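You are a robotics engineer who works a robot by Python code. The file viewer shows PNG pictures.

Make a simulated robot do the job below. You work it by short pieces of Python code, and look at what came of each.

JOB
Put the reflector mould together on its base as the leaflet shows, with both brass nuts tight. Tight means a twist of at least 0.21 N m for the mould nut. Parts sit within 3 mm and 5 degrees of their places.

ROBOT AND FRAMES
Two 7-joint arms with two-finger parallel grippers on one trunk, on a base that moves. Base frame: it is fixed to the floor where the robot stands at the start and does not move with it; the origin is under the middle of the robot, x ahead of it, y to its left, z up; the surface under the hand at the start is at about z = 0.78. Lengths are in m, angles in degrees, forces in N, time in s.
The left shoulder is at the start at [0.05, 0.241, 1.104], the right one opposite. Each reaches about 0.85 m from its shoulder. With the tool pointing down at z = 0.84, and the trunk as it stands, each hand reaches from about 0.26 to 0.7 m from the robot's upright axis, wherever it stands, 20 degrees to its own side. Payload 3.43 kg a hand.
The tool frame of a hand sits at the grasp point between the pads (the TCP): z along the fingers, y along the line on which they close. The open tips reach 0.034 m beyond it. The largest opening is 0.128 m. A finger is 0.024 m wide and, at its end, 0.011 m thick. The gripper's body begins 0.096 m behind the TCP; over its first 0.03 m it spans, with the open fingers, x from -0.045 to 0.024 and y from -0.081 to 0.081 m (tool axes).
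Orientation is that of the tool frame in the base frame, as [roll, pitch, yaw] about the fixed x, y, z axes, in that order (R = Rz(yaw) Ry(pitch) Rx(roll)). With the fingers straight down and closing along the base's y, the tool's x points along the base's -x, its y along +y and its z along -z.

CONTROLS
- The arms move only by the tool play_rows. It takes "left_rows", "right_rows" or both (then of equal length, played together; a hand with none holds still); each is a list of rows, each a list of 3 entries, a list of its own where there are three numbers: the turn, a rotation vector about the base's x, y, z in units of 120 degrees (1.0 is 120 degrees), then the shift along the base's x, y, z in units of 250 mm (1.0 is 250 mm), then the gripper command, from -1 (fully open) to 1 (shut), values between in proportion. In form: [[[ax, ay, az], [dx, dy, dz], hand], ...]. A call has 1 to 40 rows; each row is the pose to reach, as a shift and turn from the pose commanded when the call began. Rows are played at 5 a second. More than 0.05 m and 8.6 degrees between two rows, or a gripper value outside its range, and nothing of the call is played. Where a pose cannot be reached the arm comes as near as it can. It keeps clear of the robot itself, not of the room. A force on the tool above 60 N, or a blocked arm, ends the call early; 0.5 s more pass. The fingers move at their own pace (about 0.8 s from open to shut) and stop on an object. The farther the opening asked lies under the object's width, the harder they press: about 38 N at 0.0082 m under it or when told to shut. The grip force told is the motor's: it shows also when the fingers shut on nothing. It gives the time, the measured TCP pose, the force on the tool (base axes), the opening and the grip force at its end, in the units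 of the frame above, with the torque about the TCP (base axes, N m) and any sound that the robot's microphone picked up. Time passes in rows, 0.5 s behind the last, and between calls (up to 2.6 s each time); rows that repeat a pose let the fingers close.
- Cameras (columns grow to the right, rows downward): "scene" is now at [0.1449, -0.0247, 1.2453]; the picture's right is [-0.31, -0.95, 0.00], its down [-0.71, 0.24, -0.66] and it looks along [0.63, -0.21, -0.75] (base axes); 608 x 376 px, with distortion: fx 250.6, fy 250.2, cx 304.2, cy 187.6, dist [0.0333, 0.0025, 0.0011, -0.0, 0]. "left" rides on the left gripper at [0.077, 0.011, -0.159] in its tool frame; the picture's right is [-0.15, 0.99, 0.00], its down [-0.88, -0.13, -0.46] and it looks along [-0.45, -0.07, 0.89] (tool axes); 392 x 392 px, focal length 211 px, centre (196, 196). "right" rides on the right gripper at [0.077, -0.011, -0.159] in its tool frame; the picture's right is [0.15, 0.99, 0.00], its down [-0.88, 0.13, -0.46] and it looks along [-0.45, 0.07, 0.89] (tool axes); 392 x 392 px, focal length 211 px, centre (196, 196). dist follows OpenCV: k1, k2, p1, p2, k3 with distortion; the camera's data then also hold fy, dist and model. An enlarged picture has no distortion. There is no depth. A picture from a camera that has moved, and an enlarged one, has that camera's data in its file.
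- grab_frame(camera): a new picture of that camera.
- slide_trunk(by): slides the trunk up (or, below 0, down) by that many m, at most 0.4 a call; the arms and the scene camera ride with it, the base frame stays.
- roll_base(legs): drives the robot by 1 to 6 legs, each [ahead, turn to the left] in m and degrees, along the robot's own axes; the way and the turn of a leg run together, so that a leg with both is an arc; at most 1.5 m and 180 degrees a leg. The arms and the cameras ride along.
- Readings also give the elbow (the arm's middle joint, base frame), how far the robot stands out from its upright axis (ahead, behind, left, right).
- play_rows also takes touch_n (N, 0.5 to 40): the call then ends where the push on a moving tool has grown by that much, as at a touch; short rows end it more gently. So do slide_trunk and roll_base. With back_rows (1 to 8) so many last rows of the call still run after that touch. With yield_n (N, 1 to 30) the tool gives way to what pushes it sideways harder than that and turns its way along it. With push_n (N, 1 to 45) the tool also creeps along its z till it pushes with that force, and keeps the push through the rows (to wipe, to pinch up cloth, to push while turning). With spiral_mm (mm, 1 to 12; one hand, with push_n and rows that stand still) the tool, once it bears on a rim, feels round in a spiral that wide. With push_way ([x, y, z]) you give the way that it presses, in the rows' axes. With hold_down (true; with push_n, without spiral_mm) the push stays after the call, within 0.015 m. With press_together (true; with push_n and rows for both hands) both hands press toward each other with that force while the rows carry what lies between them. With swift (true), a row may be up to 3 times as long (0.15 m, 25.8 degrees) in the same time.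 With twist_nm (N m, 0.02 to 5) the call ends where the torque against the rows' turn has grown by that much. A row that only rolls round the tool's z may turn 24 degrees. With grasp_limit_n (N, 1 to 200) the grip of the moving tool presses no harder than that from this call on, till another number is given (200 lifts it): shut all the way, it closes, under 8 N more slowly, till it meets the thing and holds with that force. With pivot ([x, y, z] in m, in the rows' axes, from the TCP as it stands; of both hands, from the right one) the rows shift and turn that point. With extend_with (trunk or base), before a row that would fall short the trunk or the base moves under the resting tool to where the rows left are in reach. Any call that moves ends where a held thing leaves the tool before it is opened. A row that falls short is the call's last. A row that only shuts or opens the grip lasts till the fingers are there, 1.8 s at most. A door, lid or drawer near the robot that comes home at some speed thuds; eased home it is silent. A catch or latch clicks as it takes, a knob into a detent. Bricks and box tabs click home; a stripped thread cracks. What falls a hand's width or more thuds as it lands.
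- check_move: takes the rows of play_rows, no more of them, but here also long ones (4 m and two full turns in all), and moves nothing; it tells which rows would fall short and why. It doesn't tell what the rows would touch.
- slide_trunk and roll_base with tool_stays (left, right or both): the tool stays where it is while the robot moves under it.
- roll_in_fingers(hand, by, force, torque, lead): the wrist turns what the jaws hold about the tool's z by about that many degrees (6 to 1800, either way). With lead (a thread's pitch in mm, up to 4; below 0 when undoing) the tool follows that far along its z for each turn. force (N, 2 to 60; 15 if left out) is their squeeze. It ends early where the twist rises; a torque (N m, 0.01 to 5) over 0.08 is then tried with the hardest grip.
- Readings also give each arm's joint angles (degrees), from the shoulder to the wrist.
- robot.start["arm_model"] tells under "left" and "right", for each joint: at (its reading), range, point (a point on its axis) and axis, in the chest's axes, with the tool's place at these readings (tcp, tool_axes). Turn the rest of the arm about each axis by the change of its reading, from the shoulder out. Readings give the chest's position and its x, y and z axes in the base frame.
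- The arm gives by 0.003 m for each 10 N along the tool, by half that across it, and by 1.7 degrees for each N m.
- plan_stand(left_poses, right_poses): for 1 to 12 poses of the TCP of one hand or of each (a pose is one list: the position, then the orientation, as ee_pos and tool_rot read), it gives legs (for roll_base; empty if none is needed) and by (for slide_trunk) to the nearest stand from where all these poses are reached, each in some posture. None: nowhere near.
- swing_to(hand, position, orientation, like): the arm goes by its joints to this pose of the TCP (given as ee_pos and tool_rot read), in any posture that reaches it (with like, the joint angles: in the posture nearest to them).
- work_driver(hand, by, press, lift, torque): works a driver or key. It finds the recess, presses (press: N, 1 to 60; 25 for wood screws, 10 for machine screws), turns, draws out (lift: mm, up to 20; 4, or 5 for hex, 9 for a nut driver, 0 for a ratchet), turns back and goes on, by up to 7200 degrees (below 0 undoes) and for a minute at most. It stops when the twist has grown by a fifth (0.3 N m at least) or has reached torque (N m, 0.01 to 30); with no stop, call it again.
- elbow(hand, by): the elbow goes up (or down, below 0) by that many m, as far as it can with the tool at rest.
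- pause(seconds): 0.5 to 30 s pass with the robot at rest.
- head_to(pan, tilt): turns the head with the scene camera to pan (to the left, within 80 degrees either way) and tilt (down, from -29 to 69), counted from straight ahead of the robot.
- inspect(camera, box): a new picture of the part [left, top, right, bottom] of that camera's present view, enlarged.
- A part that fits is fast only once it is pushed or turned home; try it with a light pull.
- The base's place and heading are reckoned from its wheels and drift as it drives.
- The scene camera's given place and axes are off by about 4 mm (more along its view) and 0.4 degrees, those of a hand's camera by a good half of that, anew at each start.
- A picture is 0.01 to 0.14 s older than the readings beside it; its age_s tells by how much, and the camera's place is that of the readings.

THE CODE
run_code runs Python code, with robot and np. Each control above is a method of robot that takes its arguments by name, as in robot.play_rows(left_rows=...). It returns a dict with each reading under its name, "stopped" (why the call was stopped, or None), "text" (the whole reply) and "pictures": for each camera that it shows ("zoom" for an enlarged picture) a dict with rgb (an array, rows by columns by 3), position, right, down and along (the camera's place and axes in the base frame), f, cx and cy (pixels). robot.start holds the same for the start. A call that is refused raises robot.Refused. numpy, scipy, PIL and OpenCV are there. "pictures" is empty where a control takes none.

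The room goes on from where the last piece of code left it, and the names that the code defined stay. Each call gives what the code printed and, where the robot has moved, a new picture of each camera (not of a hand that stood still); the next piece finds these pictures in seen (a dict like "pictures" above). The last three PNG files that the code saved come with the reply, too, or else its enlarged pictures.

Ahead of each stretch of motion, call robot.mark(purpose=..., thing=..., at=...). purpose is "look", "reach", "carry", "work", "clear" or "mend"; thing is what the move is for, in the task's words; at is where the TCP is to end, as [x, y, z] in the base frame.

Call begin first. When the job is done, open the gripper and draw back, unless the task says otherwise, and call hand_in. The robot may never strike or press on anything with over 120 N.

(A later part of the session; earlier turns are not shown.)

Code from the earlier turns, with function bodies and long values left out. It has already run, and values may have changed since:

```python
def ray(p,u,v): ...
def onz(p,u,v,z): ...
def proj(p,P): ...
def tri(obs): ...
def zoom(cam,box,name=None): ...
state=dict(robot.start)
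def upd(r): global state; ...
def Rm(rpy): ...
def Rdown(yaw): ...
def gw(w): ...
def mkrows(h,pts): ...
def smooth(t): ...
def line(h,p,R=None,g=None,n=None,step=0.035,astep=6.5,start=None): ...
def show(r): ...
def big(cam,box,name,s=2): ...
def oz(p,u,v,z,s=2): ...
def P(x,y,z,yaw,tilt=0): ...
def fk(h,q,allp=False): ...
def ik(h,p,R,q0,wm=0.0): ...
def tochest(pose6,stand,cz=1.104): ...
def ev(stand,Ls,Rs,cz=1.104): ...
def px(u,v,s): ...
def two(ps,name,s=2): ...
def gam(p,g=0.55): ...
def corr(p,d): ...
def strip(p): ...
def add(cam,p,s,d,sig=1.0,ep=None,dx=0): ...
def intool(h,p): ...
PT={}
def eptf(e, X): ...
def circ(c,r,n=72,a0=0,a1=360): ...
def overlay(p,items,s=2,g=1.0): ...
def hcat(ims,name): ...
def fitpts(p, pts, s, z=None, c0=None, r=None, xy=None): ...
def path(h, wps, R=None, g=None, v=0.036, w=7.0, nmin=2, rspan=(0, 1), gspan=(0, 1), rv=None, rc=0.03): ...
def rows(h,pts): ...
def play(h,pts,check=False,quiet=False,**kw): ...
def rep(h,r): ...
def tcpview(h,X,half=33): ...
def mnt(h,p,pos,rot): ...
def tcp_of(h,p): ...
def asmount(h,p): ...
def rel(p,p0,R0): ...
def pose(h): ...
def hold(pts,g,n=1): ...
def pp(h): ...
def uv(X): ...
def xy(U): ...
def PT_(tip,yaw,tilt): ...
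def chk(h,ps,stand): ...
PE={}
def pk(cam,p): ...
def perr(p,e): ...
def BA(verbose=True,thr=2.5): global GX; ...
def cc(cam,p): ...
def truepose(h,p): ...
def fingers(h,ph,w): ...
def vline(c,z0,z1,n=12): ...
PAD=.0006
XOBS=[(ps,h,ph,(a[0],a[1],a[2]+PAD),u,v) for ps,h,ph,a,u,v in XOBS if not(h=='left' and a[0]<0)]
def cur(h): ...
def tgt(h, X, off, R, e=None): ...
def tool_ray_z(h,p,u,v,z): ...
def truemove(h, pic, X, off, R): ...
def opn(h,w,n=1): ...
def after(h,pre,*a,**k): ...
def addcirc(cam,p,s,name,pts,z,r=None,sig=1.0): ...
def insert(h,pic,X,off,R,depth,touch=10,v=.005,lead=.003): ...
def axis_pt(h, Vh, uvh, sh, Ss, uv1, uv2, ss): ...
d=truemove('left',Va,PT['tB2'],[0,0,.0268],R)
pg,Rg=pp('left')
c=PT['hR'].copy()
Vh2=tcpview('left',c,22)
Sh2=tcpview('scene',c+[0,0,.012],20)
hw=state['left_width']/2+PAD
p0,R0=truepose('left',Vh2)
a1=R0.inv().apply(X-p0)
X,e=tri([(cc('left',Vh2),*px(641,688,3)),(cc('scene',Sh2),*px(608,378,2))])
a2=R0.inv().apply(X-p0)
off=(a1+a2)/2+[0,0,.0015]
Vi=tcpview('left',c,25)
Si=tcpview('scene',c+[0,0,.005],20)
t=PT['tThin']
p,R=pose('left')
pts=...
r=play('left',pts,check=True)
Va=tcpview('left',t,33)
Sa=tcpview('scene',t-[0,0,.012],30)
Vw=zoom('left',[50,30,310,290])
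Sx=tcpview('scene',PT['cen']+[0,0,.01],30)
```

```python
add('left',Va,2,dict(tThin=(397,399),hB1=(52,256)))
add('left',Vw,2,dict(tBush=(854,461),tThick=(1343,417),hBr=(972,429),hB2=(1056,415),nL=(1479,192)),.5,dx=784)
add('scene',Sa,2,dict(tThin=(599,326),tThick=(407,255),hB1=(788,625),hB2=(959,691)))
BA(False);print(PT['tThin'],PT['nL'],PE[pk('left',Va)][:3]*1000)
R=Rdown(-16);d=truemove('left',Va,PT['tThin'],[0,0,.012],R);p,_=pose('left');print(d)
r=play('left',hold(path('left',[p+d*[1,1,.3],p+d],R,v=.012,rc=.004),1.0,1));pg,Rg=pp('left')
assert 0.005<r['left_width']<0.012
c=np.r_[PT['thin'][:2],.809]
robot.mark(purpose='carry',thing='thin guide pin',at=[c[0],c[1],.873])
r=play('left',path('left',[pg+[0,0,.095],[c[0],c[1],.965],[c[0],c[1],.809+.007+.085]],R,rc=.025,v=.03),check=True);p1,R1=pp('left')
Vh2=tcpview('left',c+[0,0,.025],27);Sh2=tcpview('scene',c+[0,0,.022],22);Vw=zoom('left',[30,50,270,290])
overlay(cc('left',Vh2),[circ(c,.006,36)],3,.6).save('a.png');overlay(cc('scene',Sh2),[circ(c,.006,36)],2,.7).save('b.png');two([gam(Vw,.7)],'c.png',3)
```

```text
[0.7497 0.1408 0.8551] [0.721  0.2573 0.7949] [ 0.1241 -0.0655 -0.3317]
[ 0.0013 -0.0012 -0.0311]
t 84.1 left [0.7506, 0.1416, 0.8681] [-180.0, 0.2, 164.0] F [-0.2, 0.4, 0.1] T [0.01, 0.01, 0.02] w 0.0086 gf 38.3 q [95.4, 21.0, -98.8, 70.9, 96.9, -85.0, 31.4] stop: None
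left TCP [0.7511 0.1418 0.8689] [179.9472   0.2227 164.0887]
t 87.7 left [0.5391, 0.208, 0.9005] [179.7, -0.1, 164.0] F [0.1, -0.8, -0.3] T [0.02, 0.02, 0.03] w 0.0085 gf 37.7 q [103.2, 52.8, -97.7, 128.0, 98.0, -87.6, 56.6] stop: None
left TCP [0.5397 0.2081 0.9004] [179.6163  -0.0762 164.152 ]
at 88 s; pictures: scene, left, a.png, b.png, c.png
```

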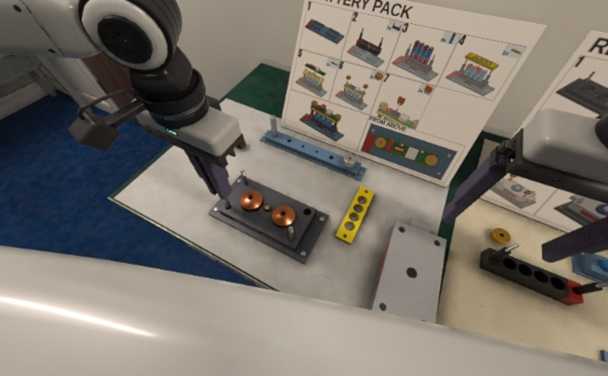

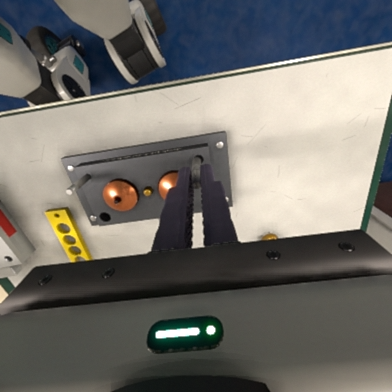

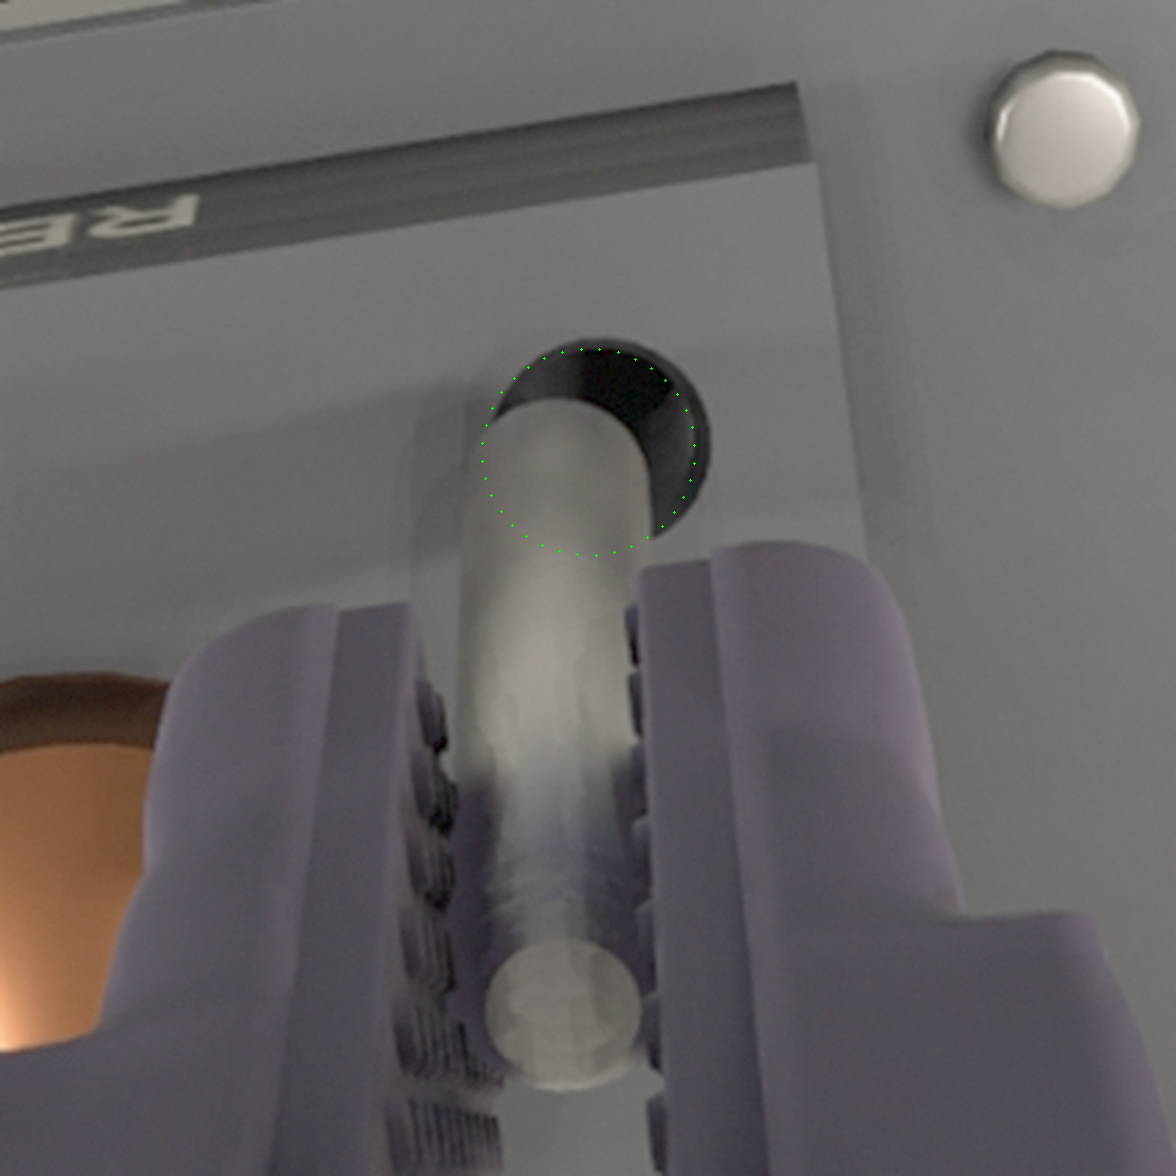

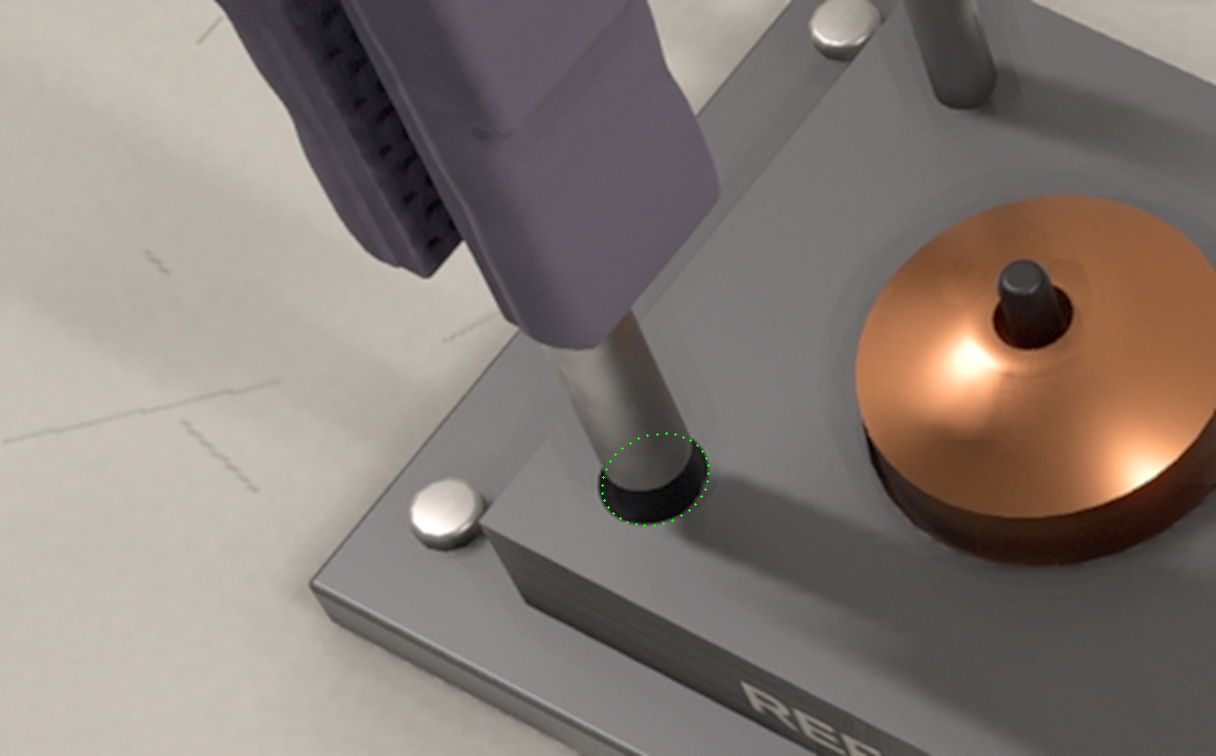

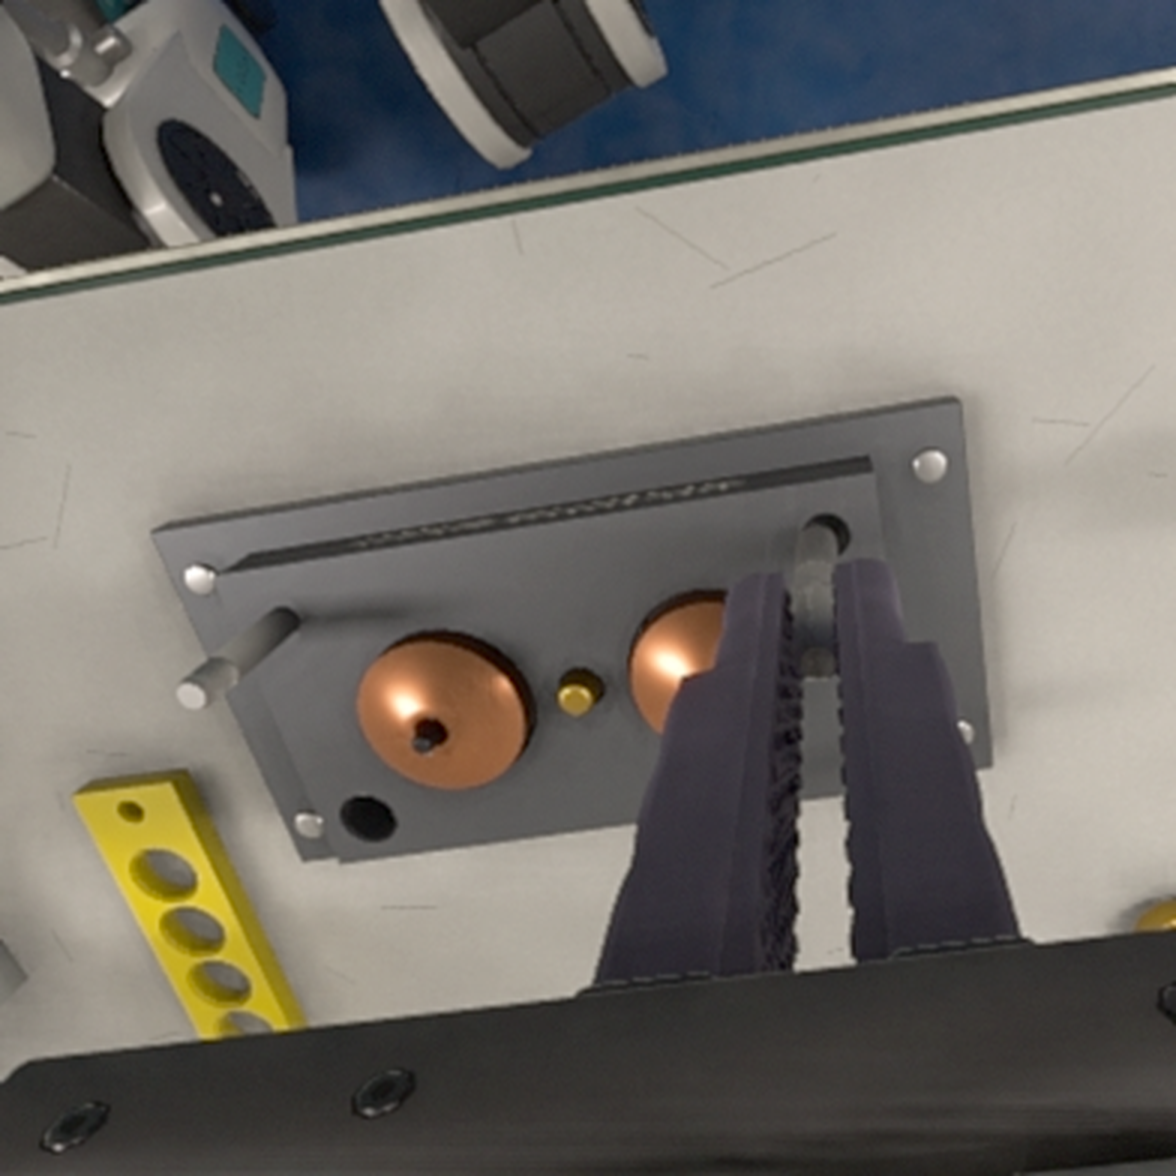

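```python
add('left',Vw,3,dict(thick=(368,819),sFR=(191,694),scFL=(930,465),scBR=(309,826),scFR=(199,579),yN=(130,811),y1=(163,874)),.5)
addcirc('left',Vh2,3,'thin',[(497,415),(540,355),(600,338),(665,359),(703,405),(710,445),(690,505),(655,535)],.809)
add('scene',Sh2,2,dict(thin=(653,478),scFL=(445,510),scBL=(843,24)))
hw=state['left_width']/2+PAD
XOBS.append((strip(Sh2),'left',strip(Vh2),(1,1,hw),*px(428,277,2)));XOBS.append((strip(Sh2),'left',strip(Vh2),(1,-1,hw),*px(505,318,2)))
BA(False)
p0,R0=truepose('left',Vh2);print(PE[pk('left',Vh2)][:3]*1000,'hole',PT['thin'],'in tool',R0.inv().apply(PT['thin']-p0))
X=axis_pt('left',Vh2,(558,488),3,Sh2,(590.5,329),(647,448.5),2);a1=R0.inv().apply(X-p0);print('tip by axis',a1)
X,e=tri([(cc('left',Vh2),*px(558,488,3)),(cc('scene',Sh2),*px(647,452,2))]);a2=R0.inv().apply(X-p0);print('tip by tri',a2,e)
print('top',tool_ray_z('left',Vh2,*px(563,1013,3),.0128))
```

```text
thin [0.5404 0.2109 0.809 ] 0.0061 0.07
[ 0.3942 -0.5749  0.2005] hole [0.5407 0.2102 0.8093] in tool [0.     0.0022 0.0914]
tip by axis [ 0.0006 -0.0001  0.0825]
tip by tri [ 0.0006 -0.0001  0.0826] [0.0001 0.0001]
top [0.0004 0.     0.0128]
at 88 s; pictures: none, as the robot has not moved
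```

```python
robot.mark(purpose='work',thing='thin guide pin',at=[*PT['thin'][:2],.874])
r=insert('left',Vh2,[*PT['thin'][:2],.809],[.0006,-.0001,.0855],Rdown(-16),.026,touch=10,v=.004,lead=.002)
Vi=tcpview('left',c+[0,0,.02],27);Si=tcpview('scene',c+[0,0,.015],22);two([gam(Vi),gam(Si,.7)],'a.png')
```

```text
shift to entry [ 0.0013  0.0027 -0.0061]
t 90.5 left [0.5411, 0.2118, 0.8743] [-179.9, 0.2, 163.5] F [0.4, -0.5, 0.8] T [0.03, -0.03, 0.01] w 0.0085 gf 37.6 q [99.7, 53.7, -99.5, 128.3, 93.4, -85.0, 55.6] stop: stopped in row 11 (left hand): the force on the tool changed by as much as was asked; the commanded pose now lies on the row's line, as far along as the tool got
   > stopped in row 11 (left hand): the force on the tool changed by as much as was asked; the commanded pose now lies on the row's line, as far along as the tool got
left TCP [0.5415 0.2111 0.8743] [-179.9126    0.1927  163.631 ]
depth about 0.0200110473433478 side [0.0006 0.0003]
at 90 s; pictures: scene, left, a.png
```

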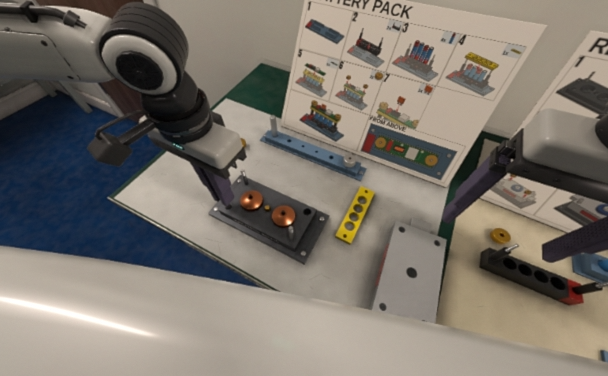

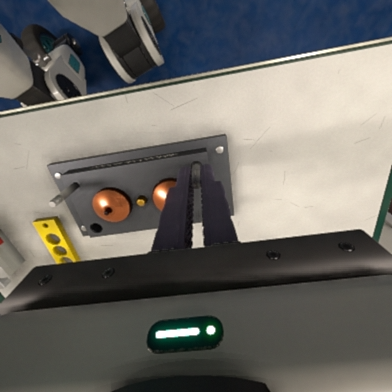

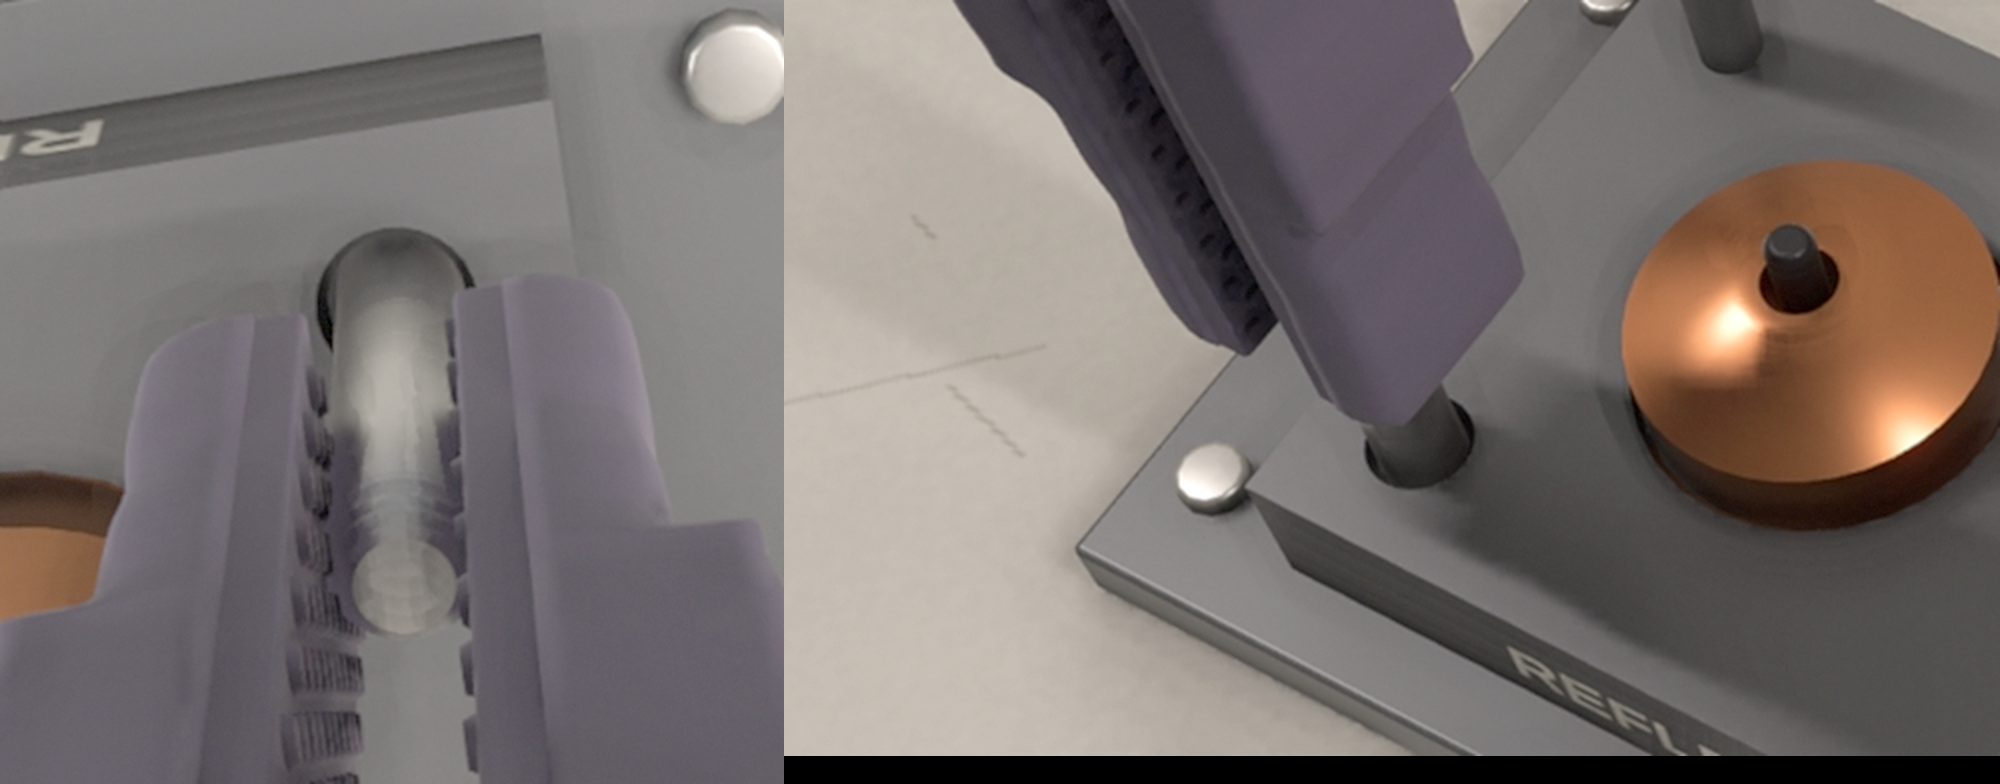

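```python
t=PT['tThick'];robot.mark(purpose='reach',thing='thick guide pin',at=[t[0],t[1],t[2]+.012])
p,R=pose('left')
pts=after('left',opn('left',.022),[p+[0,0,.055],[t[0],t[1],.928],[t[0],t[1],t[2]+.034+.010]],Rdown(-16),gw(.028),rc=.018,gspan=(.2,.7))
r=play('left',pts,check=True);pp('left')
Va=tcpview('left',t,33);Sa=tcpview('scene',t-[0,0,.012],30);Vw=zoom('left',[30,30,290,290])
hcat([overlay(cc('left',Va),[circ(t,.005,24)],2,.7),overlay(cc('left',Vw),[],2,.7)],'a.png');overlay(cc('scene',Sa),[circ(t,.005,24)],2,.7).save('b.png')
```

```text
t 93.8 left [0.7581, 0.1796, 0.8981] [-179.8, -0.4, 163.9] F [0.2, 0.3, 0.5] T [0.03, -0.02, 0.0] w 0.0274 gf 0.1 q [97.0, 24.7, -96.3, 69.2, 97.5, -89.4, 26.1] stop: None
left TCP [0.759  0.1788 0.8975] [-179.791    -0.3739  163.9852]
at 94 s; pictures: scene, left, a.png, b.png
```

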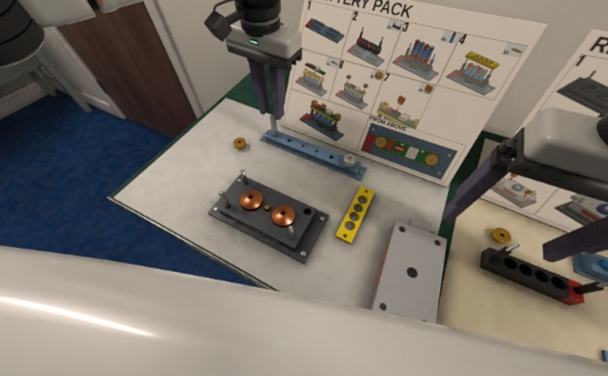

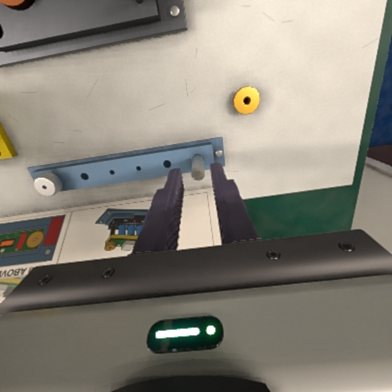

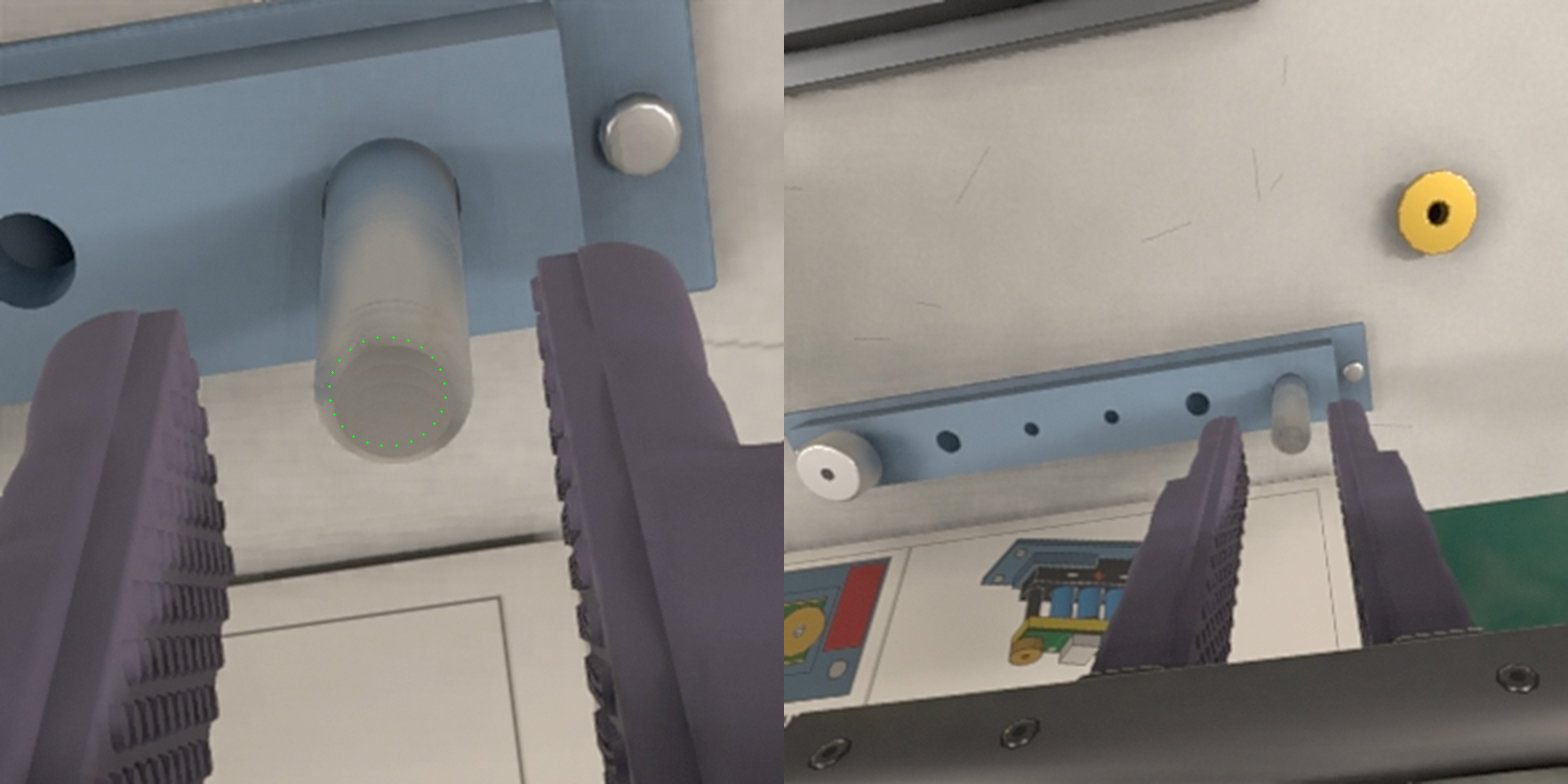

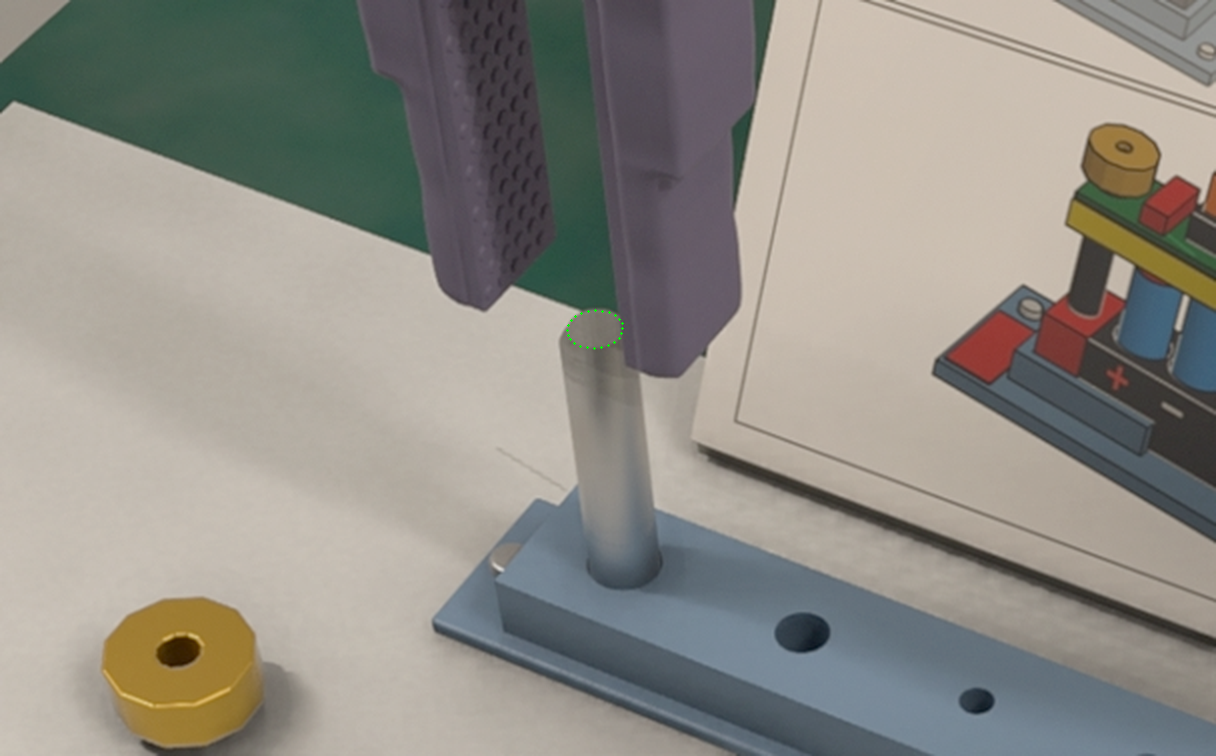

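```python
add('left',Va,2,dict(tThick=(393,401)))
add('left',Vw,2,dict(tBush=(827,474),hBr=(948,441),hB2=(1031,429),hB1=(1111,416),hTn=(1197,403),nL=(1438,212)),.5,dx=784)
add('scene',Sa,2,dict(tThick=(595,328),hTn=(802,632),hB1=(976,700),nL=(180,651)))
BA(False);print(PT['tThick'],PT['nL'],PE[pk('left',Va)][:3]*1000)
R=Rdown(-16);d=truemove('left',Va,PT['tThick'],[0,0,.012],R);p,_=pose('left');print(d)
r=play('left',hold(path('left',[p+d*[1,1,.3],p+d],R,v=.012,rc=.004),1.0,1));pg,Rg=pp('left')
assert 0.009<r['left_width']<0.016
c=np.r_[PT['thick'][:2],.809]
robot.mark(purpose='carry',thing='thick guide pin',at=[c[0],c[1],.874])
r=play('left',path('left',[pg+[0,0,.075],[c[0],c[1],.942],[c[0],c[1],.809+.007+.085]],R,rc=.025,v=.03),check=True);p1,R1=pp('left')
Vh2=tcpview('left',c+[0,0,.025],27);Sh2=tcpview('scene',c+[0,0,.022],22);Vw=zoom('left',[90,20,370,300])
overlay(cc('left',Vh2),[circ(c,.008,36)],3,.6).save('a.png');overlay(cc('scene',Sh2),[circ(c,.008,36)],2,.7).save('b.png');two([gam(Vw,.7)],'c.png',3)
```

```text
[0.7603 0.1792 0.8553] [0.7212 0.2572 0.795 ] [-0.4179 -0.0592 -0.3799]
[ 0.0016  0.0004 -0.0299]
t 95.6 left [0.7607, 0.1801, 0.8685] [180.0, 0.0, 164.1] F [0.4, -0.2, -0.2] T [0.0, 0.0, -0.01] w 0.0129 gf 38.6 q [94.6, 24.6, -98.2, 69.4, 96.1, -85.6, 26.3] stop: None
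left TCP [0.761  0.1779 0.8682] [179.9266   0.1233 164.0239]
t 98.7 left [0.5622, 0.0581, 0.9014] [-179.9, 0.0, 164.1] F [-0.4, 0.4, -1.8] T [0.0, -0.01, 0.0] w 0.0129 gf 38.0 q [101.7, 22.5, -95.4, 112.1, 99.7, -85.2, 70.8] stop: None
left TCP [0.5628 0.0582 0.9015] [179.9363   0.0255 164.0306]
at 99 s; pictures: scene, left, a.png, b.png, c.png
```

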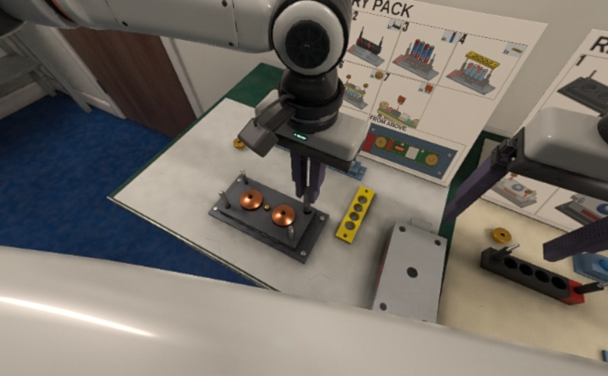

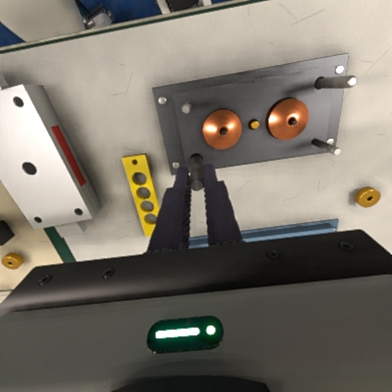

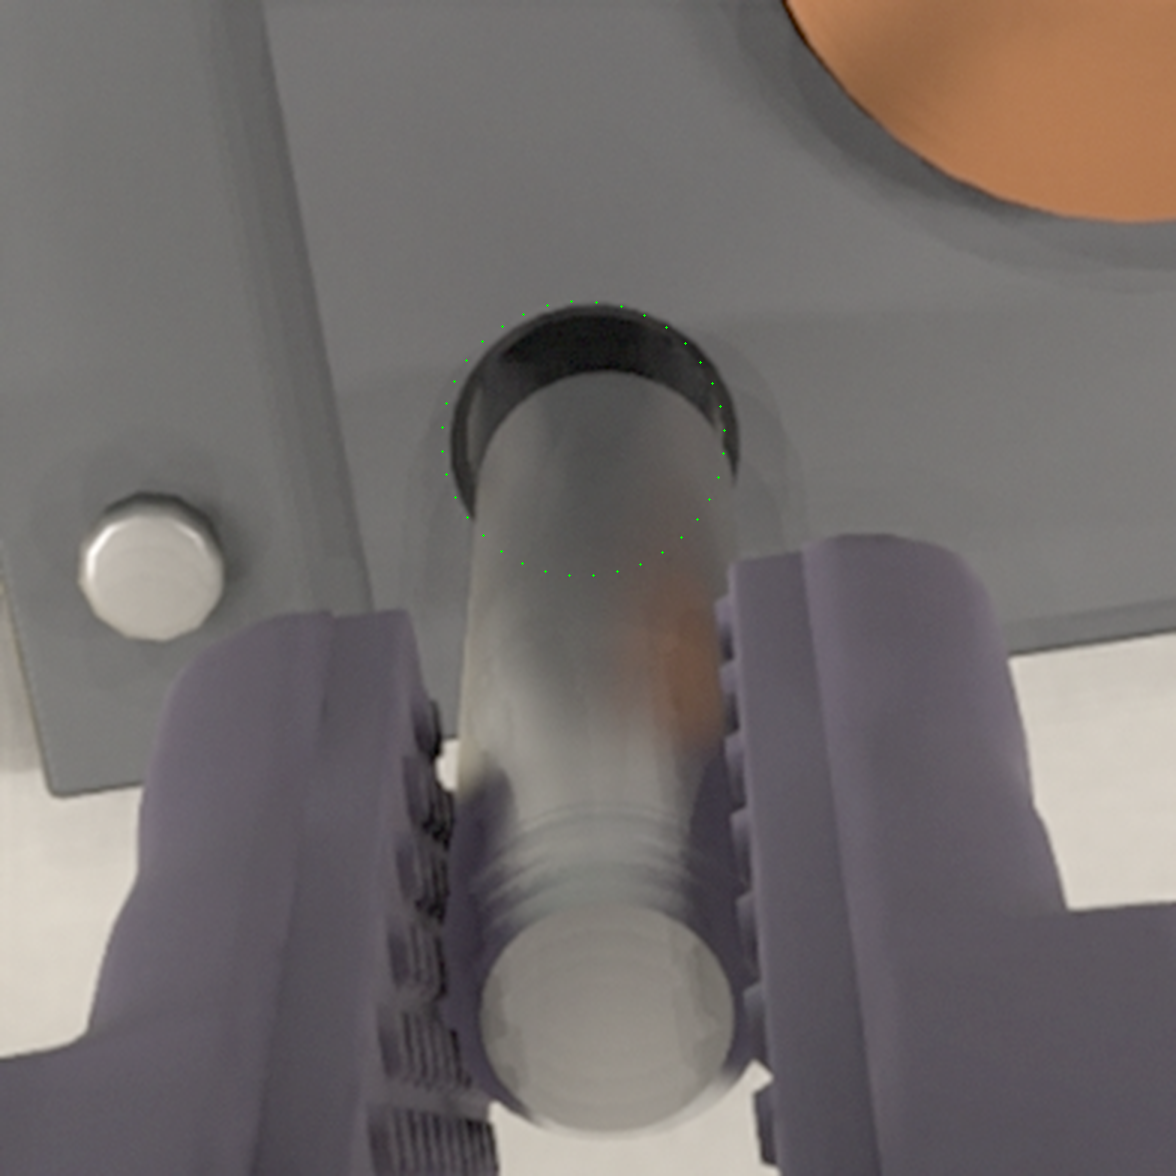

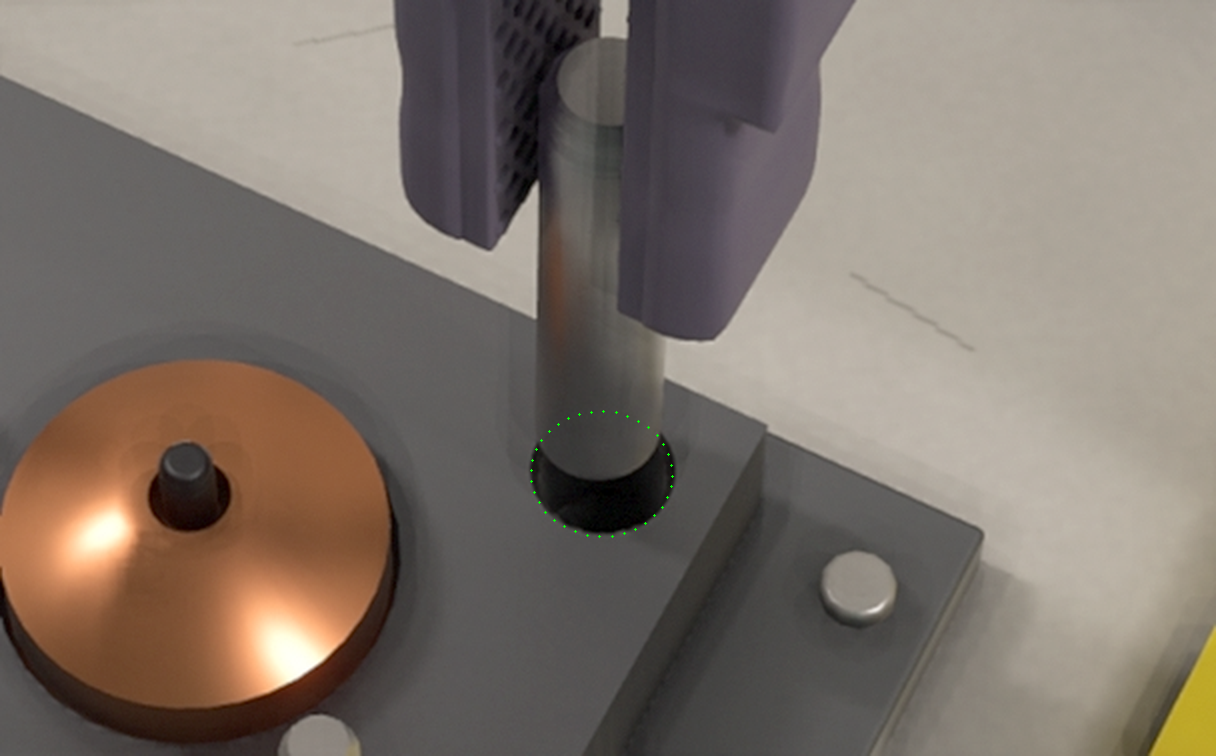

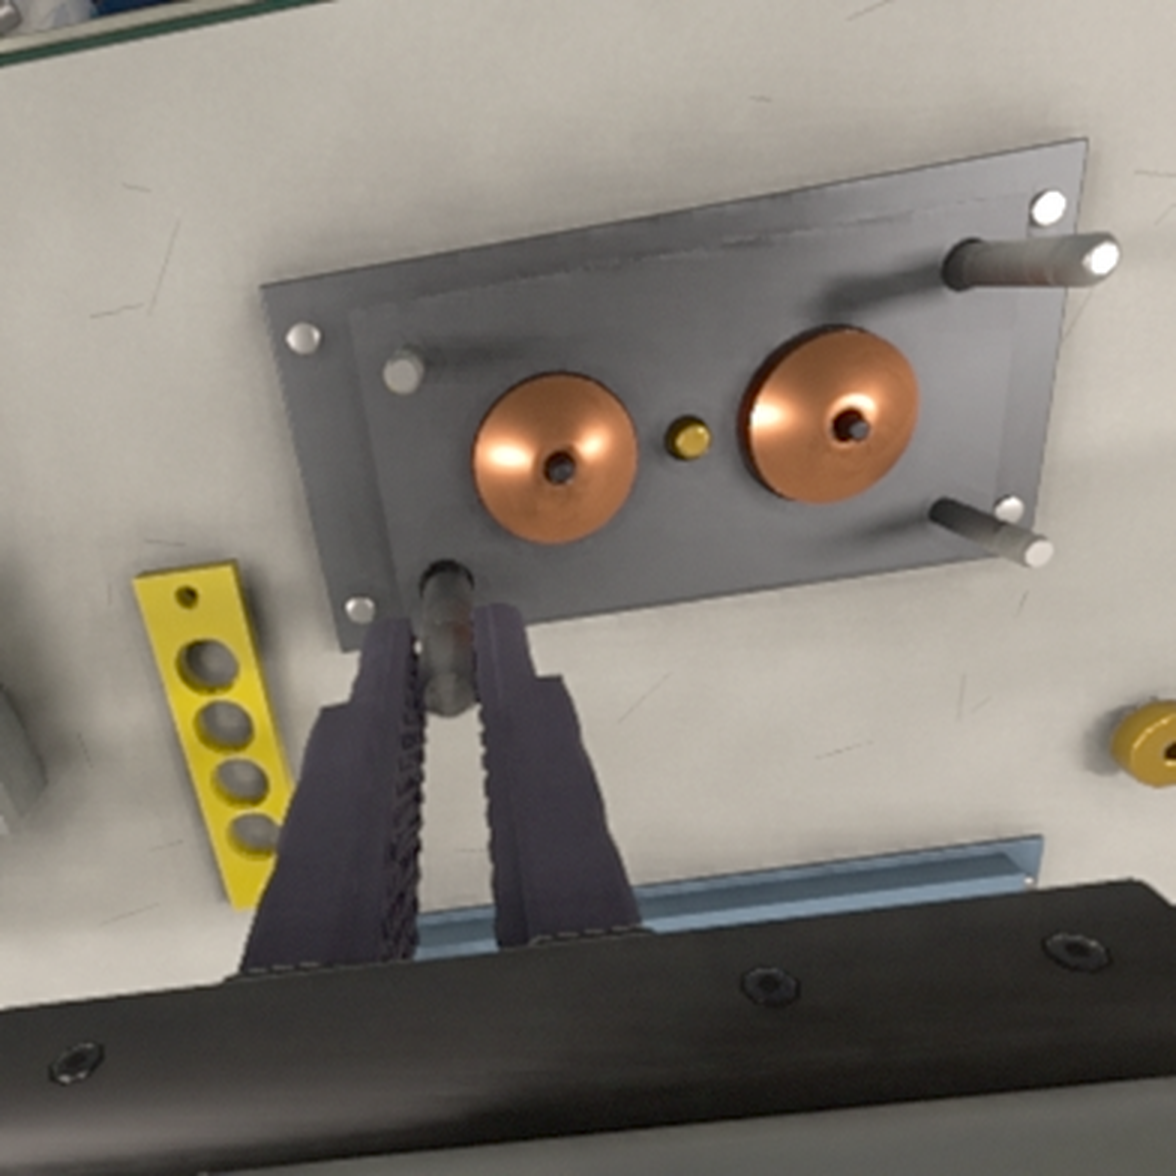

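```python
add('left',Vw,3,dict(sFR=(401,374),sBL=(1039,551),scFL=(1048,207),scFR=(303,338),yN=(186,597),y1=(208,665),gThin=(1100,257)),.5)
add('left',Vh2,3,dict(scBR=(151,573)))
addcirc('left',Vh2,3,'thick',[(450,440),(470,373),(525,320),(592,303),(665,323),(720,372),(739,440),(466,508)],.809)
add('scene',Sh2,2,dict(thick=(603,471),scBR=(859,584)))
hw=state['left_width']/2+PAD
XOBS.append((strip(Sh2),'left',strip(Vh2),(1,1,hw),*px(492,249,2)));XOBS.append((strip(Sh2),'left',strip(Vh2),(1,-1,hw),*px(619,309,2)))
BA(False)
p0,R0=truepose('left',Vh2);print(PE[pk('left',Vh2)][:3]*1000,'hole',PT['thick'],'in tool',R0.inv().apply(PT['thick']-p0))
X=axis_pt('left',Vh2,(605,495),3,Sh2,(601,345),(600,425),2);a1=R0.inv().apply(X-p0);print('tip by axis',a1)
X,e=tri([(cc('left',Vh2),*px(605,495,3)),(cc('scene',Sh2),*px(600,425,2))]);a2=R0.inv().apply(X-p0);print('tip by tri',a2,e)
print('top',tool_ray_z('left',Vh2,*px(607,1018,3),.0125))
off=(a1+a2)/2+[0,0,.003]
assert abs(off[2]-.0855)<.003 and np.linalg.norm(a1-a2)<.002
robot.mark(purpose='work',thing='thick guide pin',at=[*PT['thick'][:2],.874])
r=insert('left',Vh2,[*PT['thick'][:2],.809],off,Rdown(-16),.025,touch=10,v=.004,lead=.002)
Vi=tcpview('left',c+[0,0,.02],27);Si=tcpview('scene',c+[0,0,.015],22);two([gam(Vi),gam(Si,.7)],'a.png')
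```

```text
thick [0.5628 0.0577 0.809 ] 0.0082 0.09
[-0.0131 -0.3736  0.3219] hole [0.5624 0.0573 0.8095] in tool [ 0.0002 -0.0006  0.0923]
tip by axis [0.     0.     0.0829]
tip by tri [0.0001 0.     0.0826] [0. 0.]
top [0.0003 0.     0.0125]
shift to entry [-0.0003 -0.0005 -0.0071]
t 101.8 left [0.5624, 0.0573, 0.8744] [-179.6, 0.4, 164.0] F [1.3, -3.4, -0.1] T [-0.15, 0.01, -0.01] w 0.0129 gf 37.7 q [99.1, 22.9, -98.1, 113.1, 95.7, -82.0, 71.3] stop: stopped in row 11 (left hand): the force on the tool changed by as much as was asked; the commanded pose now lies on the row's line, as far along as the tool got
   > stopped in row 11 (left hand): the force on the tool changed by as much as was asked; the commanded pose now lies on the row's line, as far along as the tool got
left TCP [0.5619 0.0582 0.8739] [-179.5368    0.3914  163.8766]
depth about 0.02054527071901313 side [-0.0006  0.0005]
at 102 s; pictures: scene, left, a.png
```

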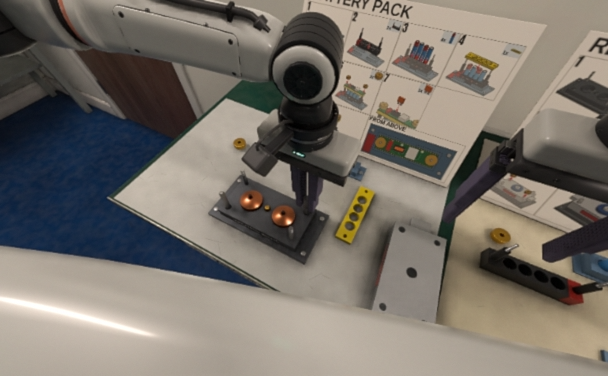

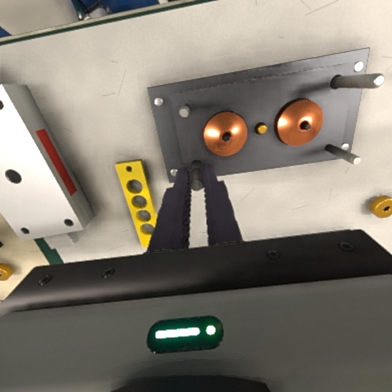

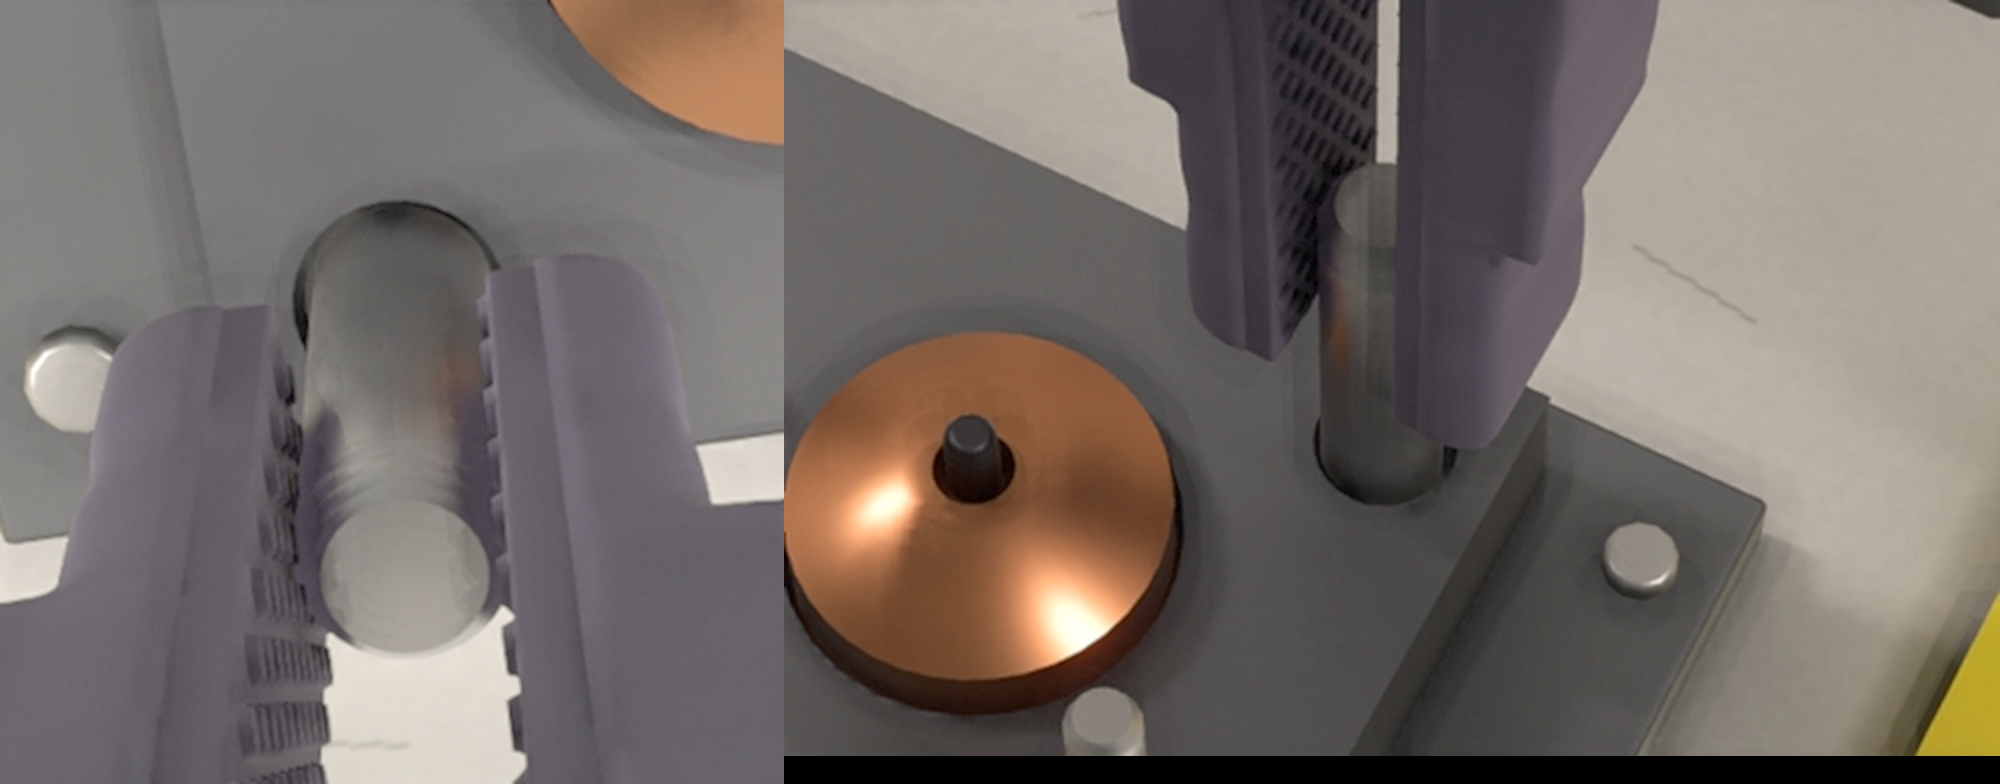

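```python
t=PT['tBush'];robot.mark(purpose='reach',thing='sprue bush',at=[t[0],t[1],t[2]+.022])
p,R=pose('left')
pts=after('left',opn('left',.027),[p+[0,0,.05],[t[0],t[1],.915],[t[0],t[1],t[2]+.034+.010]],Rdown(-16),gw(.044),rc=.018,gspan=(.2,.7))
r=play('left',pts,check=True);pp('left')
Va=tcpview('left',t,38);Sa=tcpview('scene',t,26);Vw=zoom('left',[90,10,370,290])
hcat([overlay(cc('left',Va),[circ(t,.003,24)],2,.7),overlay(cc('left',Vw),[],2,.7)],'a.png');overlay(cc('scene',Sa),[circ(t,.003,24)],2,.7).save('b.png')
Sx=zoom('scene',[200,160,335,255]);overlay(cc('scene',Sx),[circ(np.r_[PT['thin'][:2],.862],.003,12),circ(np.r_[PT['thick'][:2],.862],.005,12)],2,.7).save('c.png')
```

```text
t 104.5 left [0.7066, -0.0067, 0.861] [179.5, -0.4, 163.9] F [-0.7, 0.3, 0.4] T [0.02, -0.01, 0.01] w 0.0438 gf 0.1 q [94.0, 1.8, -98.1, 66.4, 96.8, -85.0, 46.1] stop: None
left TCP [ 0.7052 -0.0067  0.8614] [179.5842  -0.4995 164.0916]
at 104 s; pictures: scene, left, a.png, b.png, c.png
```

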